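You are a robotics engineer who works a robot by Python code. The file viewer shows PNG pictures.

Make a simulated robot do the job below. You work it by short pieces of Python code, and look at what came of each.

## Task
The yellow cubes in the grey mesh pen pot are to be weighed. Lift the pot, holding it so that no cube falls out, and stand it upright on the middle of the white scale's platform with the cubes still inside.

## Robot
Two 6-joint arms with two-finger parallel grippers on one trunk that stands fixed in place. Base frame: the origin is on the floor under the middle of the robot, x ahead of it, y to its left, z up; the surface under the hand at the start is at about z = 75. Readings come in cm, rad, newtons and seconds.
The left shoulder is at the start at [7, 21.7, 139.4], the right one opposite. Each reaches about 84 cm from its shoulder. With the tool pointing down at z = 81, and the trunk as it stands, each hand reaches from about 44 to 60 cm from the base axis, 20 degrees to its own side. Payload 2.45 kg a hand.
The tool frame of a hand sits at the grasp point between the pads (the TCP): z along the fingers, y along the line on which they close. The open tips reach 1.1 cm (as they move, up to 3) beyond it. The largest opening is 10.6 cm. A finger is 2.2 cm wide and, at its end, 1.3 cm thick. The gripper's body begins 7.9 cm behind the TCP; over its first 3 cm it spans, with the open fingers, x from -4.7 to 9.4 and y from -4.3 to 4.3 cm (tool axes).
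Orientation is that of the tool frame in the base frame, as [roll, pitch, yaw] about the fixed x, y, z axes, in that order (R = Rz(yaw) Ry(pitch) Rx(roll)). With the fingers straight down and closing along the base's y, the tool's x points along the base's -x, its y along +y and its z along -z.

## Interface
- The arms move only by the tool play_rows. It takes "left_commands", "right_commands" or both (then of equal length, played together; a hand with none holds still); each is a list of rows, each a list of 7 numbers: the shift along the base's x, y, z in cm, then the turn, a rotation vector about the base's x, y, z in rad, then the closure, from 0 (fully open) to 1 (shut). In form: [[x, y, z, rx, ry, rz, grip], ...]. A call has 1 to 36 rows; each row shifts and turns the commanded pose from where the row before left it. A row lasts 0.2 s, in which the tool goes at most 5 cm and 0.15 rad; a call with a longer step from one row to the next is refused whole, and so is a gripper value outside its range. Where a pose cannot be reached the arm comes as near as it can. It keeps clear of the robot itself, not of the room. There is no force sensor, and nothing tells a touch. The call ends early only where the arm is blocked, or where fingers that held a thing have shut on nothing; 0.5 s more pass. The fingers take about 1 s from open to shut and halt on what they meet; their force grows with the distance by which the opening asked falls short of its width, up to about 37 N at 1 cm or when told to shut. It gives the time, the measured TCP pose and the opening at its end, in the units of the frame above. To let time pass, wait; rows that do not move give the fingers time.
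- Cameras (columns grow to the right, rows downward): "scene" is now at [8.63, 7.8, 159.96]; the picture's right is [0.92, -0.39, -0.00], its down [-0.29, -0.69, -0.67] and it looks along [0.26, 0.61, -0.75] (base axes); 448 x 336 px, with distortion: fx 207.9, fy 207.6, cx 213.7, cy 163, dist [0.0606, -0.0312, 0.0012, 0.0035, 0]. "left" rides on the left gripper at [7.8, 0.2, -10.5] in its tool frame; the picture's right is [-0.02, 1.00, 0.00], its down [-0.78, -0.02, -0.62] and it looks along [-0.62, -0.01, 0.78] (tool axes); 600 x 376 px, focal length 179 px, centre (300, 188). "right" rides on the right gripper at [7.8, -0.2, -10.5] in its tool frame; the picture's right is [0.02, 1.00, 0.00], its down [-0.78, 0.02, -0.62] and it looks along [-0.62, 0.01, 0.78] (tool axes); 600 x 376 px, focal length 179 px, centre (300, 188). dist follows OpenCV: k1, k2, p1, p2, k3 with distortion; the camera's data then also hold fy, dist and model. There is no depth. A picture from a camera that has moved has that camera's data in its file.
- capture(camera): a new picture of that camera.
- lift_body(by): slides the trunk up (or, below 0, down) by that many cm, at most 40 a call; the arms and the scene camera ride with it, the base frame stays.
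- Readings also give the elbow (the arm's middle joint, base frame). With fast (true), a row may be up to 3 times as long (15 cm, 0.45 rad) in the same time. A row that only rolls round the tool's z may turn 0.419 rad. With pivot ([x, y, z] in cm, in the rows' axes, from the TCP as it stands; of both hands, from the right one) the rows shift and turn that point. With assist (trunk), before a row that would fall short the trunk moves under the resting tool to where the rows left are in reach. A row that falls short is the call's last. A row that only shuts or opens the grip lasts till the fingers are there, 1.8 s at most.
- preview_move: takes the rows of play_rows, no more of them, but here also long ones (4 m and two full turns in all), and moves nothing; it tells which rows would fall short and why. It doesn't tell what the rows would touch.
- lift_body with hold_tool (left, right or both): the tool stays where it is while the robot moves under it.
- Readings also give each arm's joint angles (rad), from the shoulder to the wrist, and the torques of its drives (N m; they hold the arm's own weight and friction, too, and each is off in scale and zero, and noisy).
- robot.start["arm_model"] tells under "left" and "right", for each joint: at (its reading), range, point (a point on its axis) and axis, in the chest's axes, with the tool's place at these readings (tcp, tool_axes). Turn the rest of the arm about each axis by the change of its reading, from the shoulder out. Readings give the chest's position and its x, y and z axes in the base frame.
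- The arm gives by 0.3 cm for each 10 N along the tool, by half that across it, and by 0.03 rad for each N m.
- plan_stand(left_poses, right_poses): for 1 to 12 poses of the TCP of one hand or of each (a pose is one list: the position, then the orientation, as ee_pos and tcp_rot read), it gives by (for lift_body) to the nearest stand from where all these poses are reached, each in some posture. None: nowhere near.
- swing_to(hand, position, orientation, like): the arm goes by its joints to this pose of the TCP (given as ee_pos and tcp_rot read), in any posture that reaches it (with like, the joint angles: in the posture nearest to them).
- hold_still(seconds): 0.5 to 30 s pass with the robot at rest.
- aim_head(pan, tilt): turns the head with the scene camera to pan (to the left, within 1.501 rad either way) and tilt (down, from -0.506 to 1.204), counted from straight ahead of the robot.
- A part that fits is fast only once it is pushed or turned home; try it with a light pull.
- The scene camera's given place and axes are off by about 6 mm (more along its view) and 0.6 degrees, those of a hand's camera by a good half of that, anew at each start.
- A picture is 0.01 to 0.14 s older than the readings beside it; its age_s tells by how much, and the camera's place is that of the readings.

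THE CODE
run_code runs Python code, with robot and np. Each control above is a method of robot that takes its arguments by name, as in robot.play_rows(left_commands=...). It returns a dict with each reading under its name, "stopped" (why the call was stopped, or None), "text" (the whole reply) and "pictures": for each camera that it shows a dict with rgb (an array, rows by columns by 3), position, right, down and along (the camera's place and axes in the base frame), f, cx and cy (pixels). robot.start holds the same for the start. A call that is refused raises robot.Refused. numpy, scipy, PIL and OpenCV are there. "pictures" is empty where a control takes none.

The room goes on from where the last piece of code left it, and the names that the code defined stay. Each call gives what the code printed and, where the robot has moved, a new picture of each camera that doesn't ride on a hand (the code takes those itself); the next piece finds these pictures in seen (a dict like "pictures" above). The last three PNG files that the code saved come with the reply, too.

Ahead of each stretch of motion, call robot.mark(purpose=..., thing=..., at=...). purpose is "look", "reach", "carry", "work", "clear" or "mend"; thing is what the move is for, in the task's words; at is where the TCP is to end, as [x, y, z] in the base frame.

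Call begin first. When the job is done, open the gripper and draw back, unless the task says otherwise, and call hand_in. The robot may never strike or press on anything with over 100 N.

Request:
begin()

```text
The code runs in /workdir/runs/start0.
time_s: 0.0
left_ee_pos: [40.12, 46.44, 98.81]
left_tcp_rot: [-3.14, -0.004, -3.141]
left_width: 10.62
left_joint angles: [-0.145, 1.059, 0.0, 1.709, 1.045, -1.492, 0.12]
left_joint torques: [6.52, 11.09, 0.43, 5.43, -0.09, -0.01, 0.0]
left_elbow: [7.75, 47.46, 124.66]
right_ee_pos: [53.11, -21.54, 102.71]
right_tcp_rot: [-3.14, -0.002, -3.141]
right_width: 10.58
right_joint angles: [0.44, 0.0, 0.0, 1.56, 0.0, -1.998, 0.0]
right_joint torques: [14.43, -0.78, -1.15, 6.7, -0.04, -0.04, -0.04]
right_elbow: [22.16, -22.18, 113.69]
trunk travel left (down, up): [-86.7, 7.3]
chest position: [0.43, 0.21, 139.46]
chest axes: [[1.0, 0.0, -0.0026], [0.0, 1.0, -0.0012], [0.0026, 0.0012, 1.0]]
head pan, tilt: [1.169, 0.84]
at 0 s; pictures: scene
```

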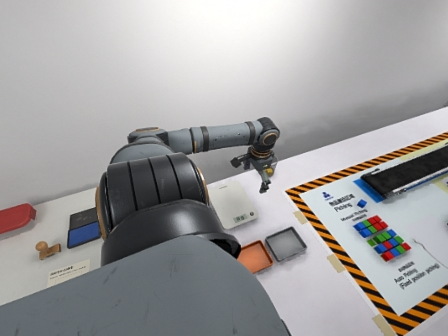

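```python
from PIL import Image
print(robot.start.keys())
print(robot.start['arm_model'])
def save(p,name,s=2):
    im=Image.fromarray(p['rgb']); im=im.resize((im.width*s,im.height*s),Image.LANCZOS); im.save(name)
P={}
for c in ['scene','left','right']:
    r=robot.capture(camera=c); p=r['pictures'][c]; P[c]=p
    print(c,{k:v for k,v in p.items() if k!='rgb'})
    save(p,c+'.png',3 if c=='scene' else 2)
```

```text
dict_keys(['stopped', 'text', 'time_s', 'left_ee_pos', 'left_tcp_rot', 'left_width', 'left_joint angles', 'left_joint torques', 'left_elbow', 'right_ee_pos', 'right_tcp_rot', 'right_width', 'right_joint angles', 'right_joint torques', 'right_elbow', 'trunk travel left (down, up)', 'chest position', 'chest axes', 'head pan, tilt', 'pictures', 'arm_model'])
{'left': {'at': [-0.14504, 1.05907, 0.0, 1.70868, 1.04545, -1.49278, 0.12025], 'range': [[-1.15192, 2.96706], [-0.40143, 2.56563], [0.0, 0.0], [0.03491, 2.51327], [-2.86234, 2.86234], [-2.00713, 0.95993], [-3.00197, 3.00197]], 'point': [[6.64, 14.6, 0.08], [6.64, 21.5, 0.09], [6.02, 29.29, -4.23], [7.5, 47.47, -14.73], [17.91, 48.79, -16.97], [39.62, 46.16, -18.59], [39.64, 46.17, -24.09]], 'axis': [[0.0, -1.0, -0.0012], [0.9899, 0.0002, -0.142], [0.0, 0.0, 0.0], [-0.1238, -0.4887, -0.8636], [-0.99, 0.1197, 0.0742], [-0.1201, -0.9928, -0.0018], [-0.0039, -0.0013, 1.0]], 'slides': [False, False, False, False, False, False, False], 'tcp': [39.7, 46.19, -40.29], 'tool_axes': [[-1.0, 0.0001, -0.0039], [0.0001, 1.0, 0.0013], [0.0039, 0.0013, -1.0]]}, 'right': {'at': [0.4393, 0.00017, 0.0, 1.56085, 0.00017, -1.99858, 0.0], 'range': [[-1.15192, 2.96706], [-0.40143, 2.56563], [0.0, 0.0], [0.03491, 2.51327], [-2.86234, 2.86234], [-2.00713, 0.95993], [-3.00197, 3.00197]], 'point': [[6.64, -14.93, 0.04], [6.64, -21.83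, 0.04], [10.46, -21.83, -8.04], [22.04, -21.81, -25.6], [32.65, -21.81, -23.97], [52.56, -21.82, -14.79], [52.58, -21.82, -20.29]], 'axis': [[0.0, -1.0, -0.0012], [-0.9039, 0.0005, -0.4276], [0.0, 0.0, 0.0], [-0.0001, -1.0, -0.001], [0.9082, -0.0005, 0.4186], [0.0, -1.0, -0.0012], [0.0042, 0.0012, -1.0]], 'slides': [False, False, False, False, False, False, False], 'tcp': [52.65, -21.8, -36.49], 'tool_axes': [[-1.0, 0.0, -0.0042], [0.0, 1.0, 0.0012], [0.0042, 0.0012, -1.0]]}}
scene {'position': array([  8.63,   7.8 , 159.96]), 'right': array([ 0.9208, -0.3899, -0.0019]), 'down': array([-0.2921, -0.6865, -0.6659]), 'along': array([ 0.2583,  0.6137, -0.7461]), 'f': 207.9, 'cx': 213.7, 'cy': 163.0, 'fy': 207.6, 'dist': array([ 0.0606, -0.0312,  0.0012,  0.0035,  0.    ]), 'model': 'radial', 'age_s': 0.123}
left {'position': array([ 32.54,  46.55, 109.22]), 'right': array([0.0227, 0.9998, 0.    ]), 'down': array([ 0.7841, -0.0178,  0.6205]), 'along': array([ 0.6203, -0.014 , -0.7843]), 'f': 179.4, 'cx': 300.0, 'cy': 188.0, 'age_s': 0.108}
right {'position': array([ 45.38, -21.61, 112.91]), 'right': array([-0.0216,  0.9998, -0.0014]), 'down': array([0.7836, 0.0178, 0.6211]), 'along': array([ 0.621 ,  0.0124, -0.7838]), 'f': 179.4, 'cx': 300.0, 'cy': 188.0, 'age_s': 0.119}
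at 0 s; pictures: scene.png, left.png, right.png
```

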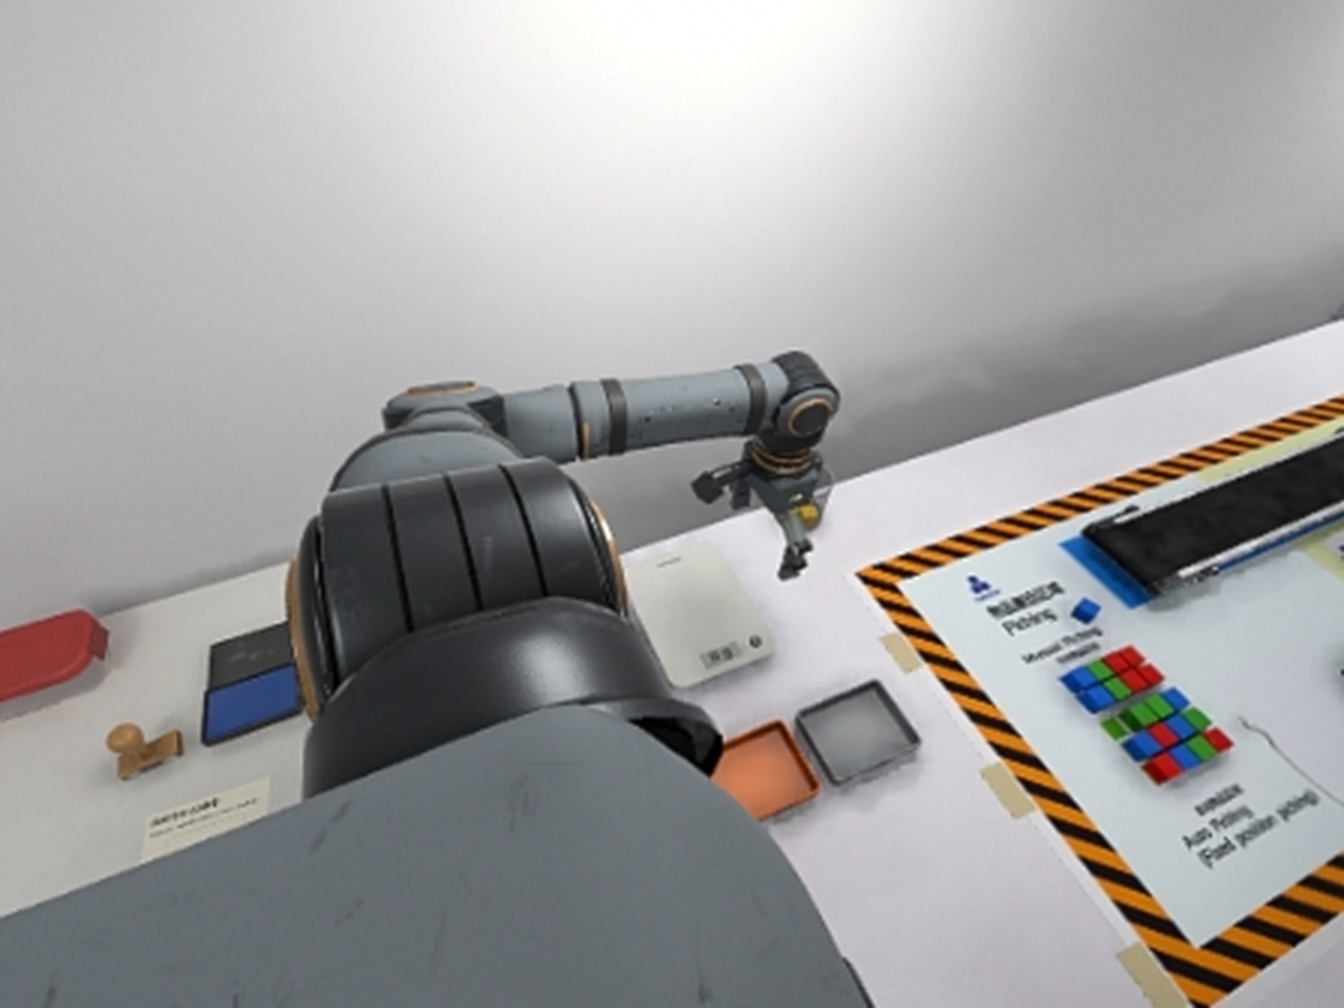

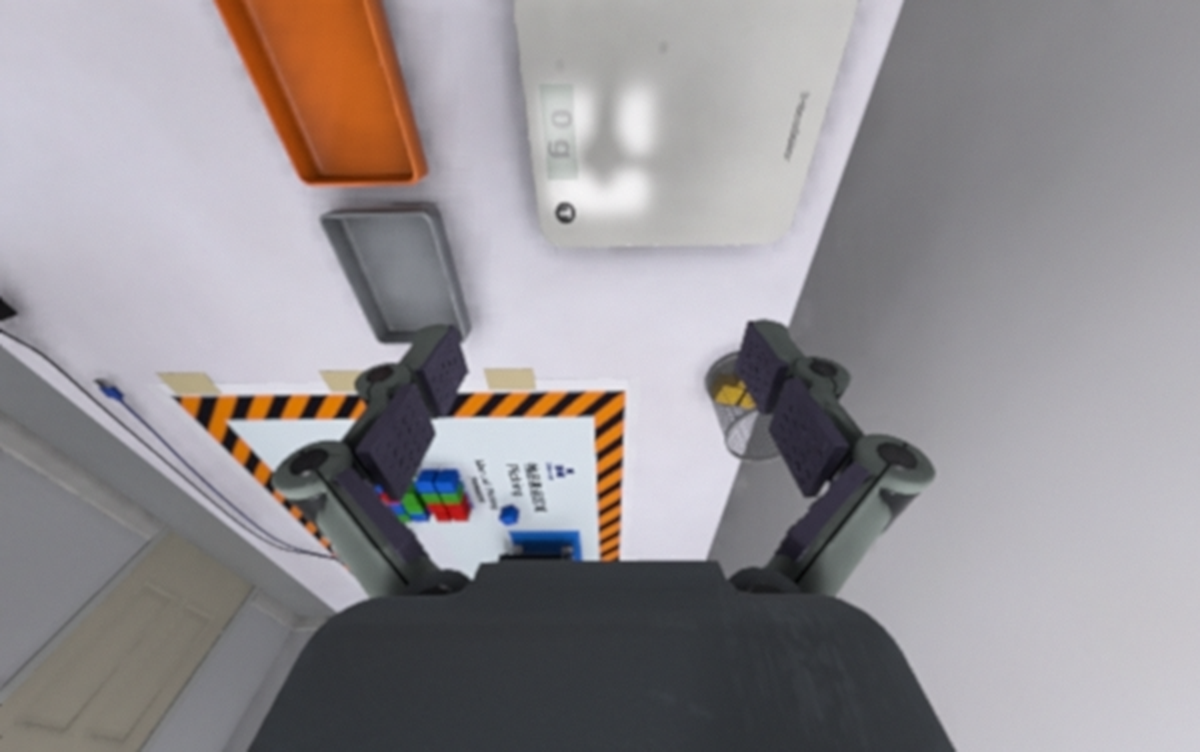

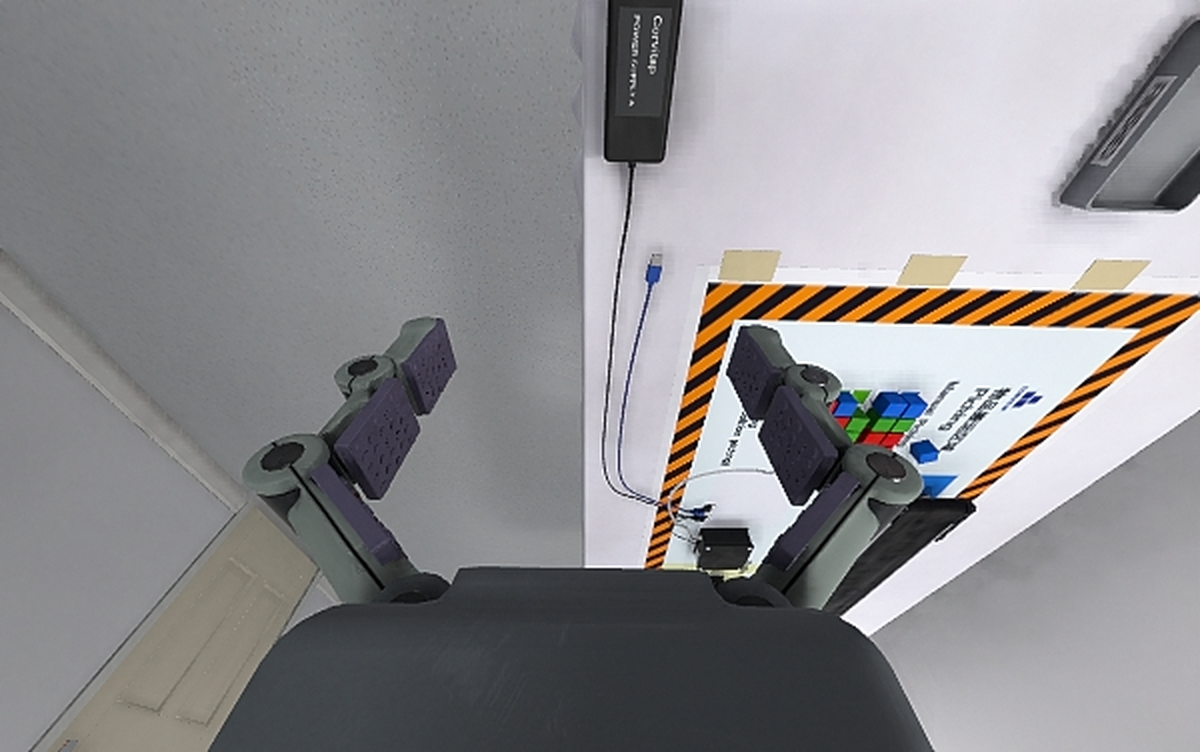

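```python
import cv2
def ray(p,u,v):
    if 'dist' in p and p.get('dist') is not None:
        K=np.array([[p['f'],0,p['cx']],[0,p.get('fy',p['f']),p['cy']],[0,0,1.]])
        x,y=cv2.undistortPoints(np.array([[[u,v]]],float),K,np.array(p['dist'],float))[0,0]
    else:
        x,y=(u-p['cx'])/p['f'],(v-p['cy'])/p['f']
    d=np.array(p['along'])+x*np.array(p['right'])+y*np.array(p['down'])
    return d/np.linalg.norm(d)
def onz(p,u,v,z):
    d=ray(p,u,v); o=np.array(p['position']); return o+d*(z-o[2])/d[2]
def proj(p,X):
    X=np.atleast_2d(np.array(X,float))-np.array(p['position'])
    c=np.stack([X@np.array(p['right']),X@np.array(p['down']),X@np.array(p['along'])],1)
    if 'dist' in p and p.get('dist') is not None:
        K=np.array([[p['f'],0,p['cx']],[0,p.get('fy',p['f']),p['cy']],[0,0,1.]])
        return cv2.projectPoints(c,np.zeros(3),np.zeros(3),K,np.array(p['dist'],float))[0][:,0]
    return np.stack([p['cx']+p['f']*c[:,0]/c[:,2],p['cy']+p['f']*c[:,1]/c[:,2]],1)
def crop(p,box,s,name):
    im=Image.fromarray(p['rgb']).crop(box); im=im.resize((im.width*s,im.height*s),Image.BICUBIC); im.save(name)
crop(P['left'],(330,150,430,250),10,'a.png')
crop(P['scene'],(190,120,310,240),8,'b.png')
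for uv in [(370,192),(277,123),(393,121),(258,0),(428,0),(452,0),(355,275)]:
    print(uv,onz(P['left'],*uv,75),onz(P['left'],*uv,77))
for uv in [(269,173),(238,181),(258,217),(226,229)]:
    print(uv,onz(P['scene'],*uv,75),onz(P['scene'],*uv,77))
```

```text
(370, 192) [61.26034644 63.23726529 75.        ] [59.58177564 62.26197217 77.        ]
(277, 123) [43.84230944 41.94728359 75.        ] [43.18174197 42.21629098 77.        ]
(393, 121) [43.96529887 63.75836257 75.        ] [43.29754324 62.75261374 77.        ]
(258, 0) [27.60927353 41.07751082 75.        ] [27.89745158 41.39735239 77.        ]
(428, 0) [28.12239252 63.67735084 75.        ] [28.38058115 62.67633677 77.        ]
(452, 0) [28.19483285 66.86791649 75.        ] [28.44878768 65.68042868 77.        ]
(355, 275) [103.86344016  66.64669216  75.        ] [99.69491648 65.47213388 77.        ]
(269, 173) [61.84138811 59.96145373 75.        ] [60.58876598 58.73354757 77.        ]
(238, 181) [44.59951253 61.58124618 75.        ] [43.7527726  60.31520931 77.        ]
(258, 217) [43.53335692 40.60040606 75.        ] [42.71171481 39.82826844 77.        ]
(226, 229) [28.16458634 41.0522143  75.        ] [27.70473261 40.26944089 77.        ]
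at 0 s; pictures: a.png, b.png
```

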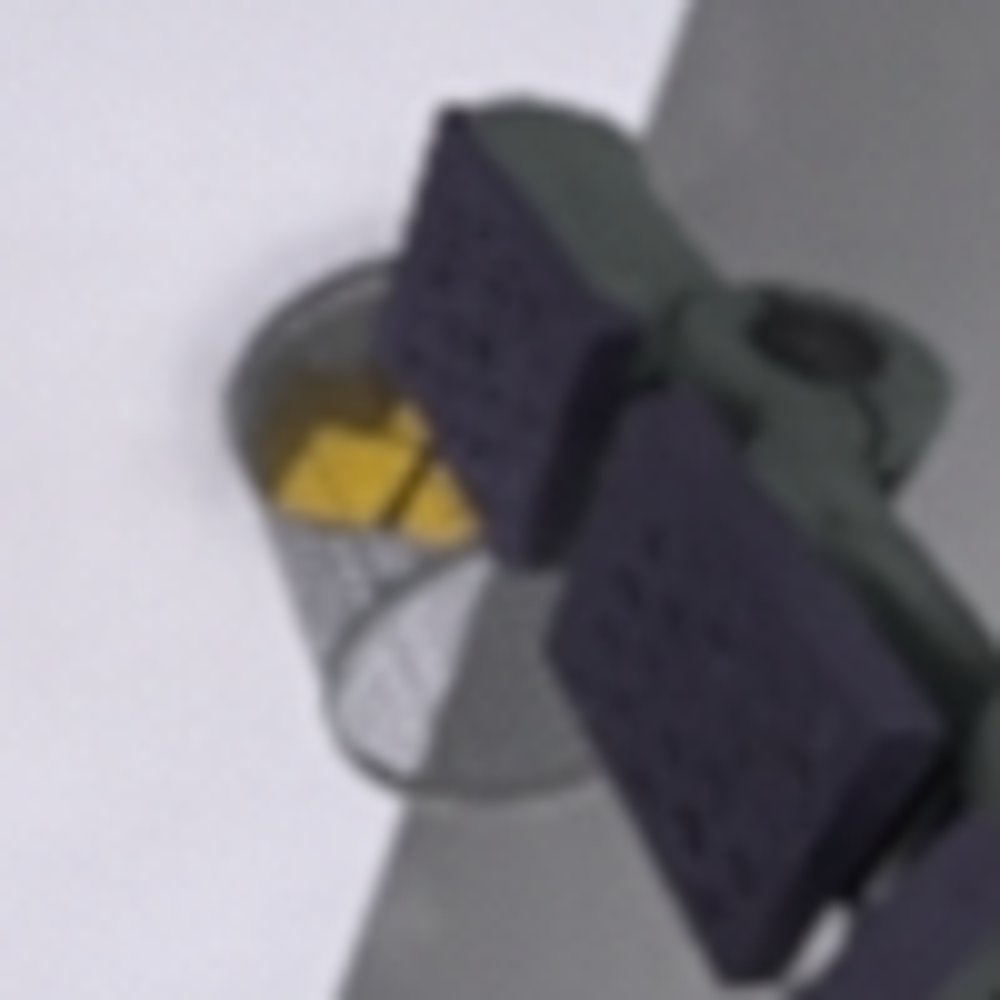

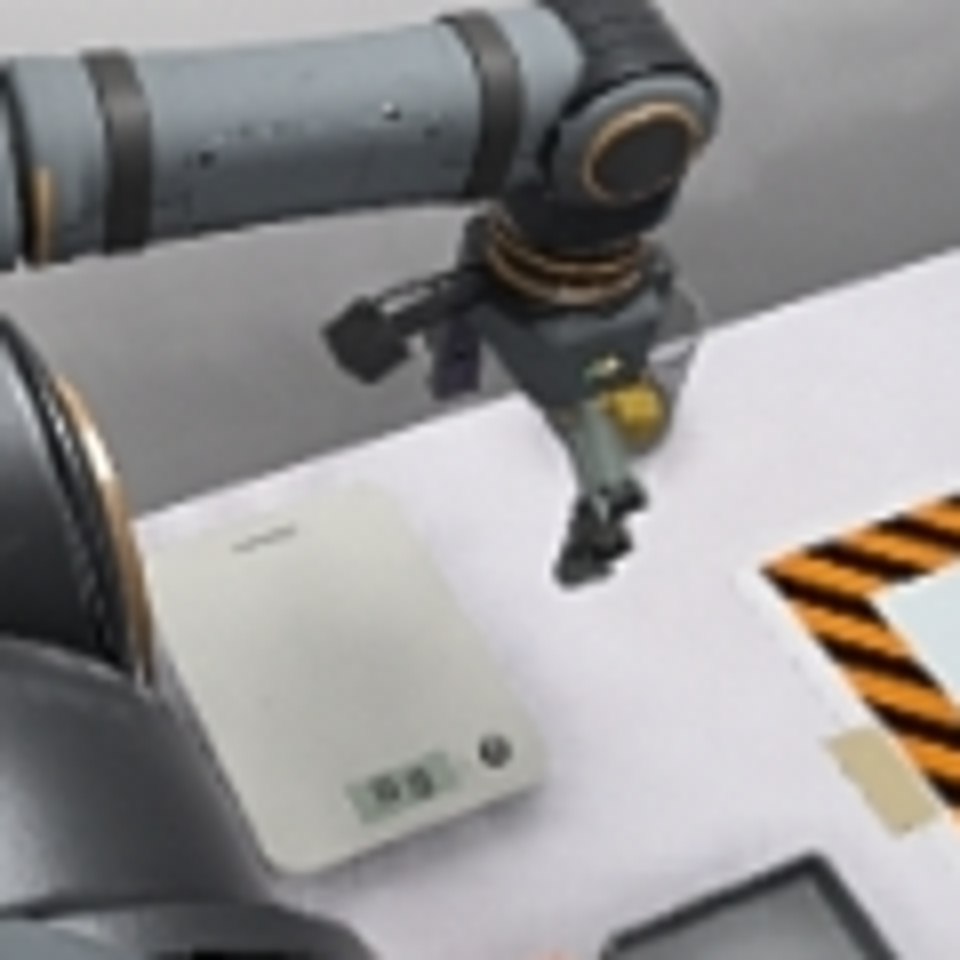

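```python
crop(P['left'],(230,0,470,240),5,'a.png')
crop(P['scene'],(250,160,400,280),8,'b.png')
crop(P['left'],(140,80,330,290),6,'c.png')
```

```text
at 0 s; pictures: a.png, b.png, c.png
```

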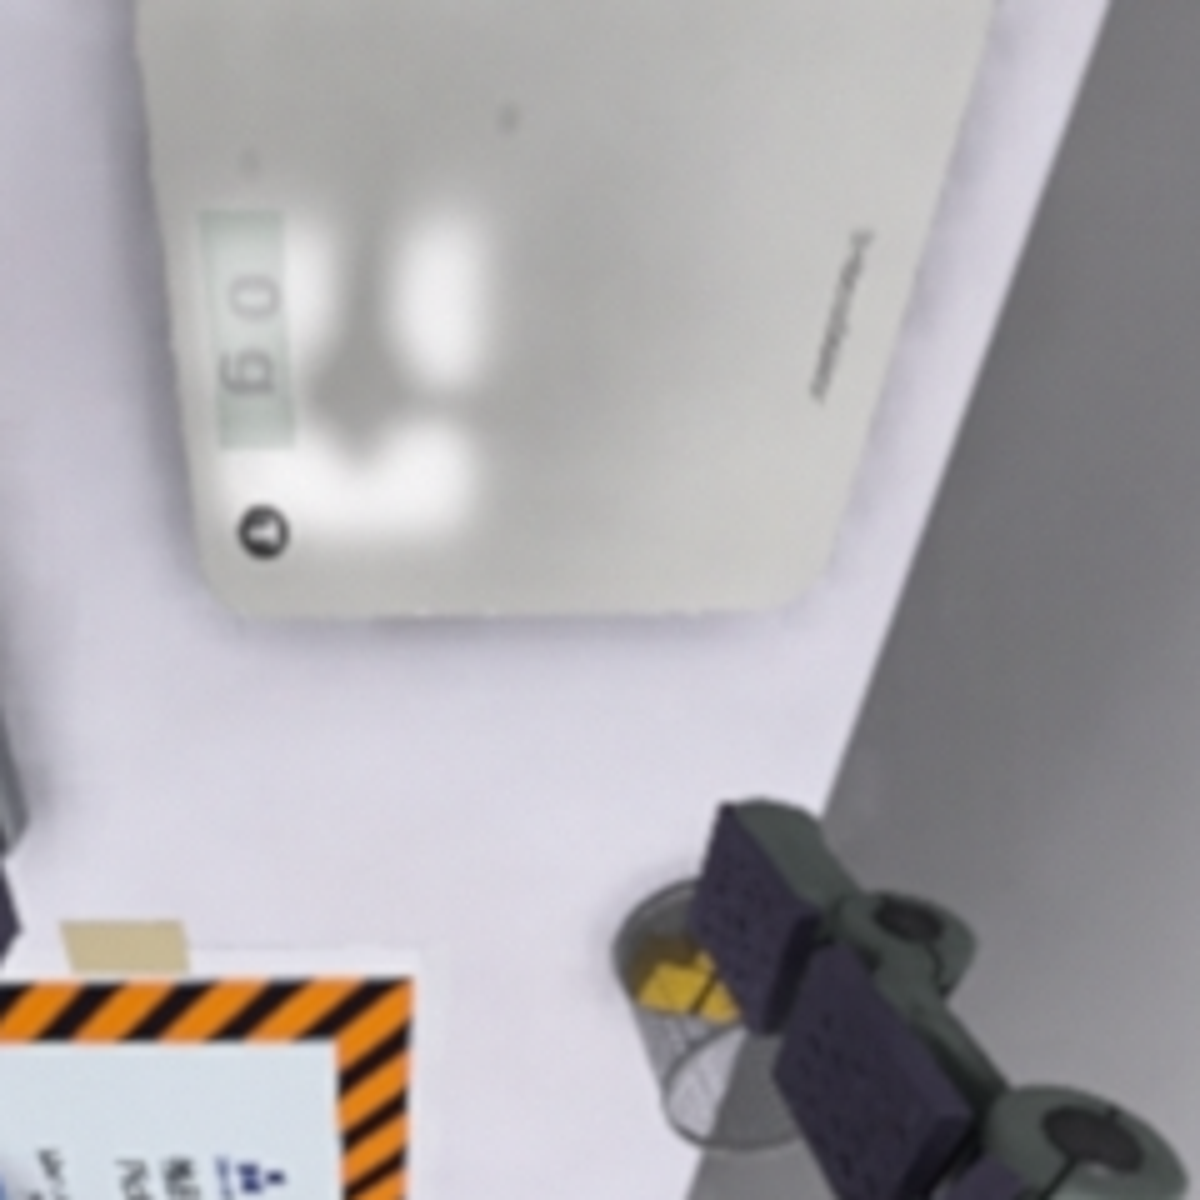

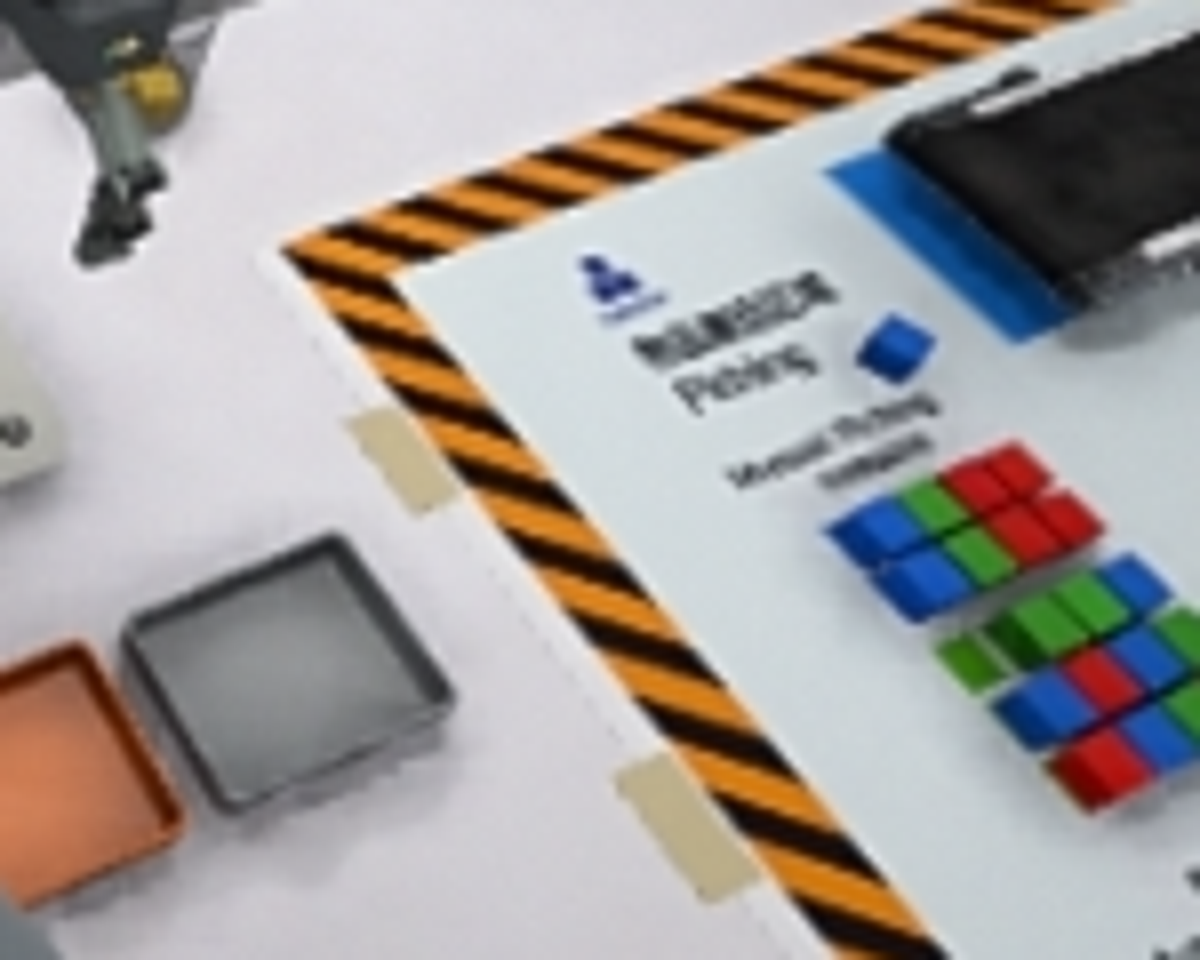

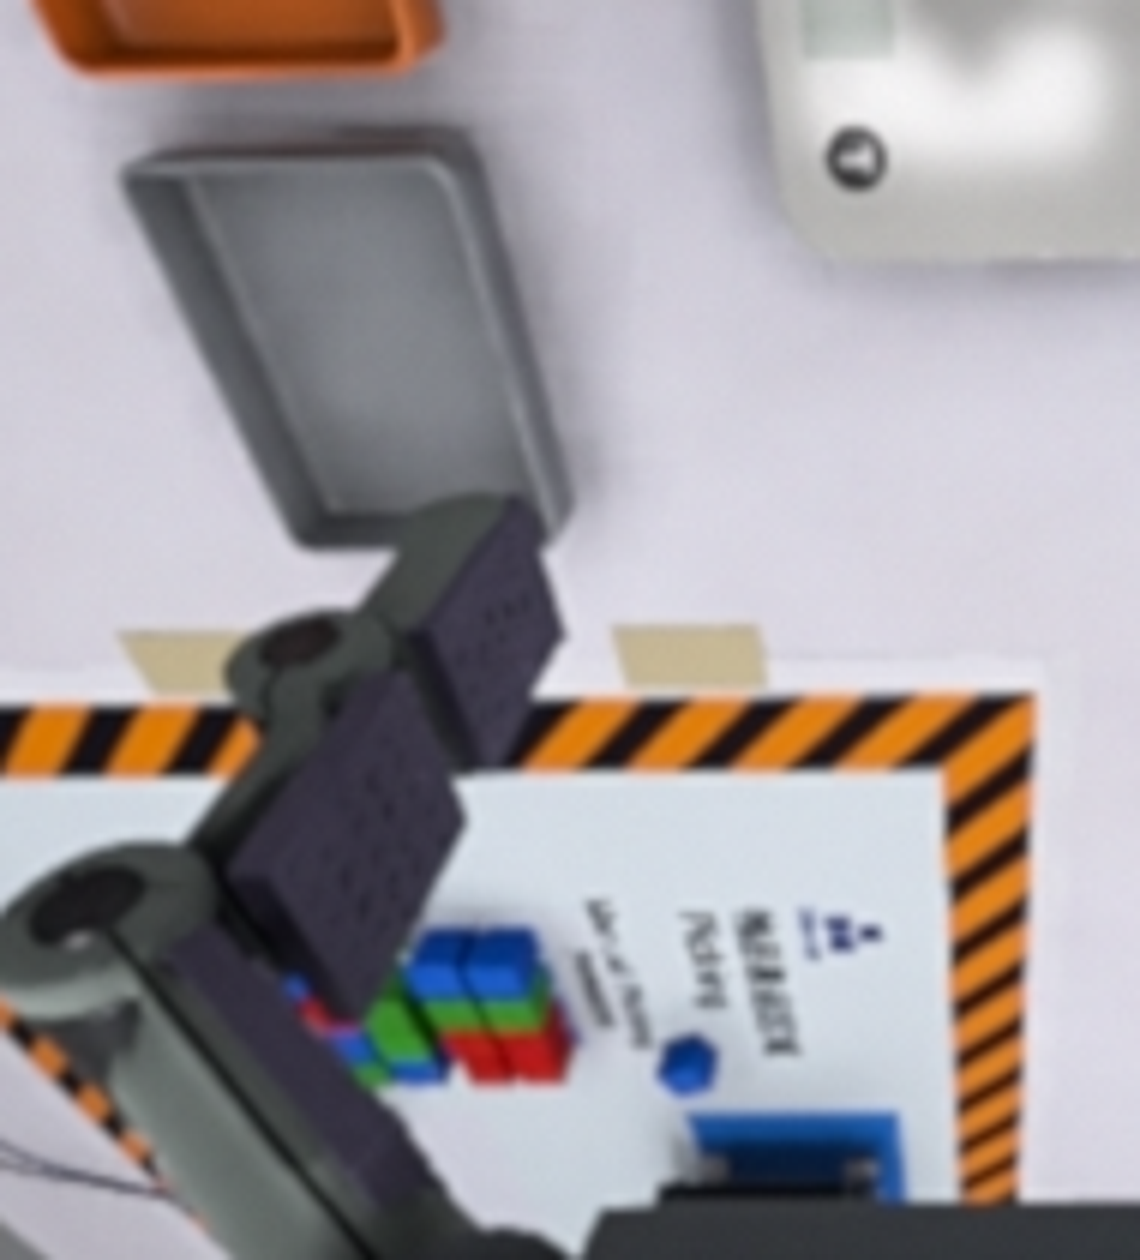

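```python
from scipy.optimize import least_squares
from scipy.spatial.transform import Rotation as Rot
def tri(obs):
    A=np.zeros((3,3));b=np.zeros(3)
    for p,u,v in obs:
        d=ray(p,u,v);M=np.eye(3)-np.outer(d,d);A+=M;b+=M@np.array(p['position'])
    X=np.linalg.solve(A,b)
    return X.round(2),[ (proj(p,X)[0]-[u,v]).round(1) for p,u,v in obs]
def c2(x,y,ox,oy,s): return (ox+x/s-0.5,oy+y/s-0.5)
L=P['left'];S=P['scene'];Rr=P['right']
print('outer',tri([(L,*c2(1036,694,140,80,6)),(S,*c2(280,249,250,160,8))]))
print('inner',tri([(L,*c2(944,768,140,80,6)),(S,*c2(393,277,250,160,8))]))
print('inner3',tri([(L,*c2(944,768,140,80,6)),(Rr,*c2(1142,328,0,0,2))]))
print('tape',tri([(L,*c2(612,626,140,80,6)),(S,*c2(417,517,250,160,8))]))
print('tape',tri([(L,*c2(612,626,140,80,6)),(Rr,*c2(1097,260,0,0,2))]))
print('tape2',tri([(L,*c2(118,633,140,80,6)),(Rr,*c2(910,254,0,0,2))]))
print('button',tri([(L,*c2(856,158,140,80,6)),(S,*c2(494,751,190,120,8))]))
print('logo',tri([(L,*c2(840,315,230,0,5)),(S,*c2(265,539,190,120,8))]))
top=[c2(x,y,330,150,10) for x,y in [(330,700),(345,755),(400,790),(480,797),(560,788),(600,775),(350,635),(400,588),(480,550)]]
bot=[c2(x,y,330,150,10) for x,y in [(232,400),(258,340),(320,290),(385,265)]]
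def res(q):
    cx,cy,r,rt,h=q
    return [np.linalg.norm(onz(L,*uv,75+h)[:2]-[cx,cy])-rt for uv in top]+[np.linalg.norm(onz(L,*uv,75.2)[:2]-[cx,cy])-r for uv in bot]+[0.3*(r-rt)]
s=least_squares(res,[61,63,4,4,10]);print(s.x,s.fun.round(2))
for uv in [c2(700,0,330,150,10),c2(335,1000,330,150,10),(452,0)]: print(onz(L,*uv,75))
```

```text
outer (array([64.51, 49.14, 72.02]), [array([-0. , -0.1]), array([ 0., -0.])])
inner (array([69.7 , 44.84, 71.63]), [array([0.2, 0.4]), array([-0.1,  0.3])])
inner3 (array([66.49, 44.93, 74.72]), [array([0., 0.]), array([-0., -0.])])
tape (array([59.77, 31.16, 73.05]), [array([0.2, 1. ]), array([-0.4,  0.4])])
tape (array([58.26, 31.9 , 74.78]), [array([0.1, 0.3]), array([-0. , -0.3])])
tape2 (array([58.22, 11.73, 74.56]), [array([-0. , -0.1]), array([-0. ,  0.1])])
button (array([41.09, 43.12, 75.5 ]), [array([-0.4,  2.3]), array([-0.9,  0.2])])
logo (array([35.  , 60.39, 77.17]), [array([-3.3,  2.1]), array([-0.8, -0.5])])
[60.02042359 62.56651525  3.8365821   3.96168579  9.37944666] [-0.07  0.04  0.05 -0.08  0.01  0.03  0.04  0.03 -0.03 -0.02  0.01 -0.01
  0.01 -0.04]
[49.86960925 66.85292744 75.        ]
[86.24607061 66.36634808 75.        ]
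[28.19483285 66.86791649 75.        ]
at 0 s; pictures: none, as the robot has not moved
```

```python
M=robot.start['arm_model']['left']
q0=np.array(M['at']);rng=np.array(M['range']);idx=[0,1,3,4,5,6]
ch=np.array(robot.start['chest position']);CA=np.array(robot.start['chest axes']).T
def fk(q,dz=0):
    R=np.eye(3);t=np.zeros(3);pts=[]
    for i in range(7):
        p=np.array(M['point'][i]);a=np.array(M['axis'][i])
        pts.append(R@p+t)
        if i==2: continue
        Ri=Rot.from_rotvec(a/np.linalg.norm(a)*(q[i]-q0[i])).as_matrix()
        t=t+R@(p-Ri@p);R=R@Ri
    o=ch+[0,0,dz]
    return CA@(R@np.array(M['tcp'])+t)+o, CA@R@np.array(M['tool_axes']).T,[CA@p+o for p in pts]
def toolR(a,phi):
    return (Rot.from_euler('z',phi,degrees=True)*Rot.from_euler('y',-a,degrees=True)).as_matrix()@np.diag([-1.,1,-1])
def ik(p,R,dz,qs=None):
    qs=q0 if qs is None else qs
    def f(x):
        q=np.zeros(7);q[idx]=x
        pp,RR,_=fk(q,dz)
        return np.r_[pp-p,30*Rot.from_matrix(RR@R.T).as_rotvec()]
    s=least_squares(f,np.clip(qs[idx],rng[idx,0]+1e-3,rng[idx,1]-1e-3),bounds=(rng[idx,0],rng[idx,1]))
    q=np.zeros(7);q[idx]=s.x
    return q,np.linalg.norm(s.fun)
print(fk(q0)[0])
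np.set_printoptions(suppress=True,precision=2,linewidth=160)
for dz in [-10,-14,-18]:
  for a in [35,45,55]:
    for phi in [25,38]:
        q,e=ik(np.array([60.1,62.6,81.5]),toolR(a,phi),dz)
        print(dz,a,phi,'pick',q,round(e,2),fk(q,dz)[2][3])
    for phi in [25,38,50]:
        q,e=ik(np.array([35.4,52.1,83.3]),toolR(a,phi),dz)
        print(dz,a,phi,'    place',q,round(e,2),fk(q,dz)[2][3])
```

```text
[40.025246 46.351652 99.011352]
-10 35 25 pick [ 0.82  0.61  0.    0.19  0.68 -0.56 -0.39] 0.35 [ 27.    38.7  115.05]
-10 35 38 pick [ 0.84  0.57  0.    0.19  0.35 -0.54  0.09] 0.05 [ 27.81  37.65 115.  ]
-10 35 25     place [-1.03  1.57  0.    1.83 -0.05 -0.52  1.99] 1.76 [  8.6   51.48 126.97]
-10 35 38     place [-0.99  1.57  0.    1.89  0.11 -0.69  2.03] 0.57 [  8.69  51.48 127.03]
-10 35 50     place [-0.76  1.27  0.    1.91  0.24 -0.91  1.75] 0.0 [  3.12  50.15 121.11]
-10 45 25 pick [ 0.55  0.62  0.    0.51  0.78 -0.44 -0.29] 0.0 [ 22.32  38.97 110.42]
-10 45 38 pick [ 0.54  0.57  0.    0.58  0.25 -0.48  0.35] 0.0 [ 22.51  37.77 109.54]
-10 45 25     place [-1.14  1.57  0.    1.85 -0.48 -0.66  2.38] 0.68 [  8.33  51.48 126.82]
-10 45 38     place [-0.91  1.29  0.    1.91 -0.18 -0.78  1.96] 0.0 [  2.35  50.31 122.11]
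-10 45 50     place [-0.72  1.04  0.    1.92 -0.09 -0.97  1.74] 0.0 [ -0.65  47.43 116.32]
-10 55 25 pick [ 0.45  0.61  0.    0.57  1.   -0.23 -0.46] 0.0 [ 20.32  38.7  108.75]
-10 55 38 pick [ 0.44  0.55  0.    0.64 -0.05 -0.3   0.67] 0.0 [ 20.64  37.26 107.86]
-10 55 25     place [-0.99  1.22  0.    1.83 -0.74 -0.64  2.22] 0.0 [  0.1   49.63 121.34]
-10 55 38     place [-0.83  1.01  0.    1.88 -0.51 -0.79  1.91] 0.0 [ -2.58  46.97 116.72]
-10 55 50     place [-0.69  0.83  0.    1.88 -0.43 -0.97  1.75] 0.0 [ -3.4   43.76 112.21]
-14 35 25 pick [ 0.61  0.67  0.    0.62  0.63 -0.77 -0.14] 0.0 [ 22.82  40.11 107.95]
-14 35 38 pick [ 0.6   0.62  0.    0.67  0.37 -0.8   0.25] 0.0 [ 23.21  39.11 107.3 ]
-14 35 25     place [-0.96  1.57  0.    1.87  0.09 -0.6   1.85] 4.9 [  8.78  51.48 123.09]
-14 35 38     place [-0.92  1.57  0.    1.94  0.21 -0.79  1.93] 3.47 [  8.88  51.48 123.16]
-14 35 50     place [-0.87  1.57  0.    1.98  0.32 -0.93  2.02] 1.95 [  8.98  51.48 123.24]
-14 45 25 pick [ 0.42  0.68  0.    0.8   0.67 -0.58 -0.06] 0.0 [ 19.23  40.52 105.68]
-14 45 38 pick [ 0.44  0.63  0.    0.84  0.27 -0.65  0.42] 0.0 [ 19.93  39.21 104.93]
-14 45 25     place [-1.09  1.57  0.    1.9  -0.4  -0.73  2.28] 3.91 [  8.44  51.48 122.88]
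-14 45 38     place [-1.03  1.57  0.    1.98 -0.15 -0.91  2.23] 2.33 [  8.6   51.48 122.97]
-14 45 50     place [-0.97  1.57  0.    2.03  0.03 -1.04  2.24] 0.62 [  8.75  51.48 123.07]
-14 55 25 pick [ 0.32  0.68  0.    0.85  0.68 -0.35 -0.02] 0.0 [ 17.11  40.37 104.39]
-14 55 38 pick [ 0.34  0.61  0.    0.9   0.05 -0.47  0.66] 0.0 [ 17.96  38.8  103.5 ]
-14 55 25     place [-1.15  1.52  0.    1.91 -0.68 -0.86  2.46] 2.13 [  6.77  51.43 122.13]
-14 55 38     place [-1.12  1.57  0.    2.   -0.4  -1.04  2.42] 0.51 [  8.36  51.48 122.84]
-14 55 50     place [-0.82  1.13  0.    2.02 -0.3  -1.1   1.96] 0.0 [ -0.14  48.69 114.79]
-18 35 25 pick [ 0.54  0.72  0.    0.82  0.63 -0.89 -0.04] 0.0 [ 21.01  41.39 103.81]
-18 35 38 pick [ 0.55  0.68  0.    0.86  0.39 -0.94  0.3 ] 0.0 [ 21.67  40.33 103.2 ]
-18 35 25     place [-0.86  1.57  0.    1.93  0.26 -0.72  1.69] 7.76 [  9.01  51.48 119.27]
-18 35 38     place [-0.82  1.57  0.    1.99  0.33 -0.92  1.82] 6.07 [  9.1   51.48 119.35]
-18 35 50     place [-0.77  1.57  0.    2.03  0.41 -1.05  1.94] 4.36 [  9.19  51.48 119.44]
-18 45 25 pick [ 0.36  0.75  0.    0.97  0.65 -0.69  0.06] 0.0 [ 17.55  42.   102.19]
-18 45 38 pick [ 0.39  0.69  0.    1.    0.31 -0.77  0.46] 0.0 [ 18.51  40.6  101.33]
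-18 45 25     place [-1.03  1.57  0.    1.97 -0.29 -0.83  2.16] 6.97 [  8.61  51.48 118.98]
-18 45 38     place [-0.96  1.57  0.    2.04 -0.06 -1.01  2.13] 5.08 [  8.78  51.48 119.09]
-18 45 50     place [-0.89  1.57  0.    2.08  0.11 -1.15  2.16] 3.15 [  8.94  51.48 119.21]
-18 55 25 pick [ 0.25  0.75  0.    1.03  0.6  -0.46  0.16] 0.0 [ 15.25  42.03 101.13]
-18 55 38 pick [ 0.28  0.68  0.    1.07  0.11 -0.59  0.67] 0.0 [ 16.38  40.34 100.03]
-18 55 25     place [-1.15  1.57  0.    1.96 -0.62 -0.97  2.44] 5.22 [  8.21  51.48 118.77]
-18 55 38     place [-1.07  1.57  0.    2.06 -0.34 -1.12  2.34] 3.36 [  8.5   51.48 118.91]
-18 55 50     place [-0.99  1.57  0.    2.11 -0.13 -1.25  2.32] 1.38 [  8.7   51.48 119.03]
at 0 s; pictures: none, as the robot has not moved
```

```python
for dz,a in [(-10,45),(-10,50),(-9,50)]:
    print(dz,a)
    q=q0
    pot=np.array([60.1,62.6,81.5]);sc=np.array([35.4,52.1,83.3])
    for nm,p,phi in [('pre',pot-10*toolR(a,40)[:,2],40),('pick',pot,40),('up',pot+[0,0,6],40),('mid',(pot+sc)/2+[0,0,6],52),('over',sc+[0,0,4],65),('place',sc,65),('place',sc,55),('back',sc-10*toolR(a,65)[:,2],65),('back5',sc-5*toolR(a,65)[:,2],65),('up',sc+[0,0,10],65),('up',sc+[0,0,5],65)]:
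        q,e=ik(p,toolR(a,phi),dz,q);print('  ',nm,p,q,round(e,2),fk(q,dz)[2][3])
```

```text
-10 45
   pre [54.68 58.05 88.57] [ 0.06  0.76  0.    1.39  0.24 -0.88  0.78] 0.0 [ 11.39  42.24 108.18]
   pick [60.1 62.6 81.5] [ 0.55  0.56  0.    0.58  0.18 -0.49  0.43] 0.0 [ 22.72  37.55 109.53]
   up [60.1 62.6 87.5] [ 0.42  0.65  0.    0.93  0.24 -0.73  0.5 ] 0.0 [ 19.37  39.66 108.98]
   mid [47.75 57.35 88.4 ] [-0.18  0.87  0.    1.63  0.13 -1.04  1.21] 0.0 [  6.57  44.5  110.14]
   over [35.4 52.1 87.3] [-0.62  1.07  0.    2.01  0.04 -1.29  1.82] 0.0 [  1.12  47.82 116.17]
   place [35.4 52.1 83.3] [-0.53  0.82  0.    1.89 -0.11 -1.22  1.66] 0.0 [ -0.74  43.46 110.51]
   place [35.4 52.1 83.3] [-0.66  0.96  0.    1.91 -0.09 -1.06  1.7 ] 0.0 [ -1.02  46.11 114.21]
   back [32.41 45.69 90.37] [-0.71  1.05  0.    2.26 -0.02 -1.5   1.88] 0.0 [ -0.36  47.47 116.25]
   back5 [33.91 48.9  86.84] [-0.63  0.92  0.    2.08 -0.07 -1.36  1.76] 0.0 [ -1.13  45.46 113.28]
   up [35.4 52.1 93.3] [-0.76  1.57  0.    2.12  0.32 -1.34  2.2 ] 1.71 [  9.22  51.48 127.47]
   up [35.4 52.1 88.3] [-0.66  1.16  0.    2.04  0.1  -1.3   1.9 ] 0.0 [  2.22  49.06 118.4 ]
-10 50
   pre [54.23 57.68 87.93] [ 0.    0.74  0.    1.42  0.1  -0.8   0.9 ] 0.0 [ 10.05  41.8  107.54]
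   pick [60.1 62.6 81.5] [ 0.49  0.55  0.    0.63  0.06 -0.41  0.57] 0.0 [ 21.59  37.33 108.53]
   up [60.1 62.6 87.5] [ 0.36  0.64  0.    0.97  0.15 -0.64  0.6 ] 0.0 [ 18.23  39.52 108.23]
   mid [47.75 57.35 88.4 ] [-0.2   0.84  0.    1.64 -0.01 -1.01  1.28] 0.0 [  5.91  43.78 109.35]
   over [35.4 52.1 87.3] [-0.6   0.93  0.    2.   -0.14 -1.31  1.77] 0.0 [ -0.46  45.64 113.21]
   place [35.4 52.1 83.3] [-0.53  0.73  0.    1.87 -0.28 -1.21  1.66] 0.0 [ -1.53  41.53 108.82]
   place [35.4 52.1 83.3] [-0.65  0.86  0.    1.9  -0.26 -1.06  1.7 ] 0.0 [ -2.25  44.27 112.22]
   back [32.16 45.16 89.73] [-0.67  0.75  0.    2.23 -0.31 -1.48  1.68] 0.0 [ -4.14  42.03 110.64]
   back5 [33.78 48.63 86.51] [-0.61  0.76  0.    2.06 -0.28 -1.35  1.69] 0.0 [ -2.89  42.23 110.16]
   up [35.4 52.1 93.3] [-0.81  1.57  0.    2.14  0.22 -1.38  2.26] 0.83 [  9.12  51.48 127.37]
   up [35.4 52.1 88.3] [-0.62  1.    0.    2.03 -0.09 -1.33  1.81] 0.0 [  0.17  46.82 114.79]
-9 50
   pre [54.23 57.68 87.93] [ 0.01  0.72  0.    1.39  0.08 -0.77  0.89] 0.0 [ 10.24  41.29 108.12]
   pick [60.1 62.6 81.5] [ 0.53  0.54  0.    0.54  0.04 -0.36  0.56] 0.0 [ 22.61  36.95 109.99]
   up [60.1 62.6 87.5] [ 0.37  0.63  0.    0.93  0.14 -0.61  0.6 ] 0.0 [ 18.62  39.16 109.13]
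   mid [47.75 57.35 88.4 ] [-0.19  0.8   0.    1.61 -0.04 -0.99  1.27] 0.0 [  5.99  43.13 109.65]
   over [35.4 52.1 87.3] [-0.58  0.87  0.    1.97 -0.18 -1.29  1.73] 0.0 [ -0.9   44.52 112.87]
   place [35.4 52.1 83.3] [-0.51  0.69  0.    1.84 -0.31 -1.18  1.64] 0.0 [ -1.57  40.64 109.02]
   place [35.4 52.1 83.3] [-0.62  0.81  0.    1.87 -0.29 -1.03  1.67] 0.0 [ -2.53  43.23 112.07]
   back [32.16 45.16 89.73] [-0.66  0.69  0.    2.2  -0.35 -1.45  1.65] 0.0 [ -4.64  40.74 110.62]
   back5 [33.78 48.63 86.51] [-0.6   0.71  0.    2.03 -0.31 -1.32  1.66] 0.0 [ -3.17  41.16 110.21]
   up [35.4 52.1 93.3] [-0.83  1.57  0.    2.13  0.2  -1.36  2.28] 0.29 [  9.07  51.48 128.33]
   up [35.4 52.1 88.3] [-0.6   0.93  0.    2.   -0.14 -1.31  1.77] 0.0 [ -0.46  45.64 114.21]
at 0 s; pictures: none, as the robot has not moved
```

```python
robot.mark(purpose="reach",thing="grey mesh pen pot",at=[60.1,62.6,81.5])
r=robot.lift_body(by=-10)
print(r['text'])
L2=robot.capture(camera='left')['pictures']['left'];save(L2,'a.png',2)
print({k:v for k,v in L2.items() if k!='rgb'})
```

```text
time_s: 1.9
left_ee_pos: [40.13, 46.43, 88.79]
left_tcp_rot: [-3.14, -0.004, -3.141]
left_width: 10.62
left_joint angles: [-0.143, 1.056, 0.0, 1.707, 1.044, -1.494, 0.119]
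left_joint torques: [7.05, 11.57, 0.42, 5.11, -0.14, -0.06, 0.06]
left_elbow: [7.6, 47.48, 114.59]
right_ee_pos: [53.14, -21.57, 92.66]
right_tcp_rot: [-3.14, -0.001, -3.141]
right_width: 10.58
right_joint angles: [0.44, 0.0, 0.0, 1.56, 0.0, -1.998, 0.0]
right_joint torques: [13.48, -0.09, -0.66, 6.45, 0.04, -0.02, -0.02]
right_elbow: [22.21, -21.82, 103.79]
trunk travel left (down, up): [-76.7, 17.3]
chest position: [0.34, 0.14, 129.42]
chest axes: [[1.0, 0.0, -0.0023], [0.0, 1.0, -0.0011], [0.0023, 0.0011, 1.0]]
head pan, tilt: [1.169, 0.84]
{'position': array([32.51, 46.63, 99.28]), 'right': array([ 0.02,  1.  , -0.  ]), 'down': array([ 0.78, -0.02,  0.62]), 'along': array([ 0.62, -0.01, -0.78]), 'f': 179.4, 'cx': 300.0, 'cy': 188.0, 'age_s': 0.098}
at 2 s; pictures: scene, a.png
```

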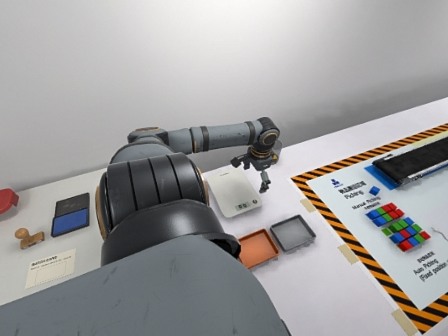

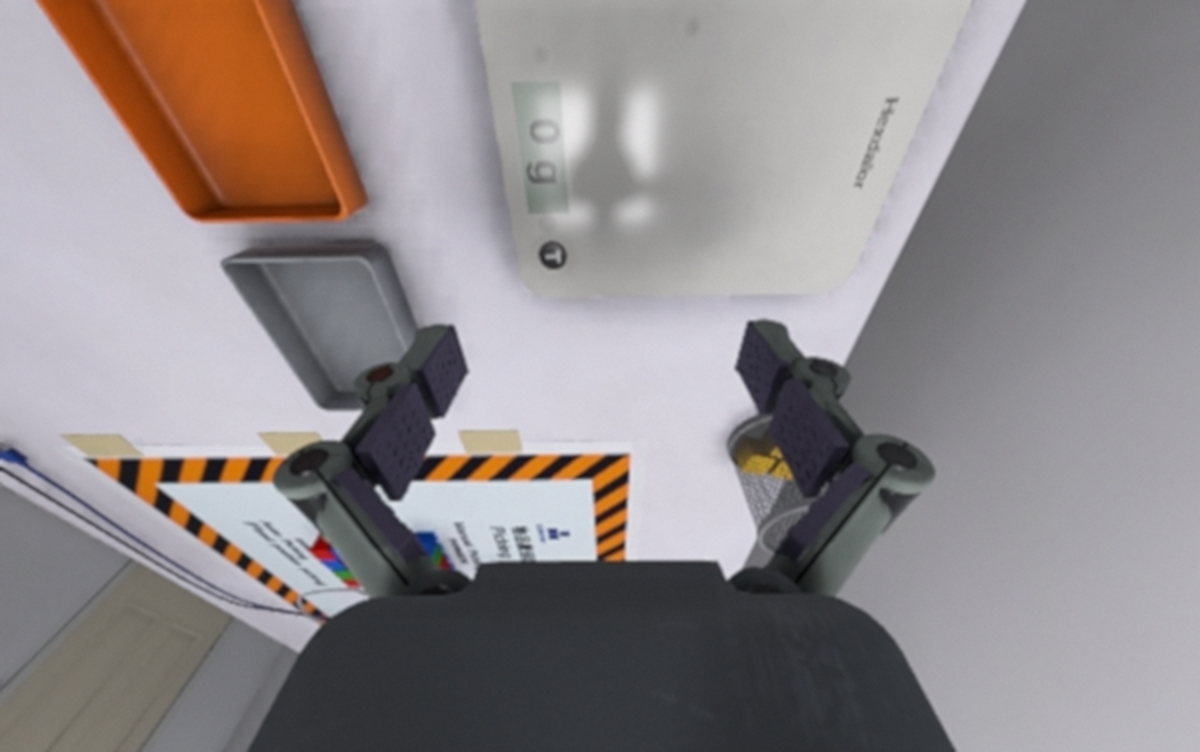

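```python
S2=seen['scene']
crop(S2,(190,140,290,230),10,'a.png')
crop(L2,(230,0,490,170),5,'b.png')
def dark(p,u,v,w):
    g=p['rgb'].astype(float).mean(2);u=int(round(u));v=int(round(v))
    s=g[v-w:v+w+1,u-w:u+w+1];m=(s<(s.min()+np.median(s[0]))/2).astype(np.uint8)
    cs,_=cv2.findContours(m,cv2.RETR_EXTERNAL,cv2.CHAIN_APPROX_NONE)
    h=cv2.convexHull(np.vstack(cs));mm=cv2.moments(h)
    return (u-w+mm['m10']/mm['m00'],v-w+mm['m01']/mm['m00'])
b1=dark(L,282,106,8);b2=dark(L2,276,127,10);print(b1,b2)
print('button',tri([(L,*b1),(L2,*b2)]))
print('logoH',tri([(L,*c2(862,233,230,0,5)),(L2,*c2(891,99,0,0,2))]))
print('logor',tri([(L,*c2(818,401,230,0,5)),(L2,*c2(858,188,0,0,2))]))
print('outer',tri([(L,*c2(1036,694,140,80,6)),(L2,*c2(630,454,0,0,2))]))
print('tape',tri([(L,*c2(612,626,140,80,6)),(L2,*c2(458,430,0,0,2))]))
def topview(p,z,name,x0=20,x1=50,y0=35,y1=70,s=25):
    xs=np.arange(x0,x1,1/s);ys=np.arange(y1,y0,-1/s)
    X,Y=np.meshgrid(xs,ys);uv=proj(p,np.c_[X.ravel(),Y.ravel(),np.full(X.size,z)]).reshape(*X.shape,2).astype(np.float32)
    return cv2.remap(p['rgb'],uv[...,0],uv[...,1],cv2.INTER_CUBIC)
Image.fromarray(np.hstack([topview(p,76.7,'',s=20) for p in (L,L2,S2)])).save('c.png')
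def Rof(r): return Rot.from_euler('xyz',r['left_tcp_rot']).as_matrix()
def rows_path(fn,n,grip):
    out=[];p0,R0=fn(0)
    for i in range(1,n+1):
        p,R=fn(i/n);g=grip(i/n) if callable(grip) else grip
        out.append([*map(float,p-p0),*map(float,Rot.from_matrix(R@R0.T).as_rotvec()),float(g)]);p0,R0=p,R
    return out
def ease(t): return 0.5*t+0.5*(3*t*t-2*t**3)
def line(p0,R0,p1,R1,bulge=0):
    p0=np.array(p0,float);p1=np.array(p1,float);w=Rot.from_matrix(R1@R0.T).as_rotvec()
    return lambda t:(p0+(p1-p0)*ease(t)+np.array([0,0,bulge*4*ease(t)*(1-ease(t))]),Rot.from_rotvec(w*ease(t)).as_matrix()@R0)
Rg=toolR(47,40);pot=np.array([60.1,62.6,81.3]);pre=pot-11*Rg[:,2]
rows=rows_path(line(r['left_ee_pos'],Rof(r),pre,Rg,1.0),10,0)
print(pre);print(robot.preview_move(left_commands=rows)['text'])
```

```text
(282.12418300653593, 106.34204793028323) (276.02921646746347, 127.09827357237715)
button (array([40.64, 43.3 , 76.15]), [array([0.1, 0. ]), array([-0.2, -0.1])])
logoH (array([32.95, 61.04, 76.68]), [array([-0.2,  0.7]), array([ 0.5, -1. ])])
logor (array([36.97, 60.92, 76.92]), [array([-0.,  0.]), array([ 0. , -0.1])])
outer (array([62.06, 48.97, 74.89]), [array([ 0.1, -0. ]), array([-0.1, -0. ])])
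tape (array([58.19, 31.93, 74.79]), [array([0.1, 0. ]), array([-0.1, -0.1])])
[53.94 57.43 88.8 ]
every row is in reach
at 2 s; pictures: scene, a.png, b.png, c.png
```

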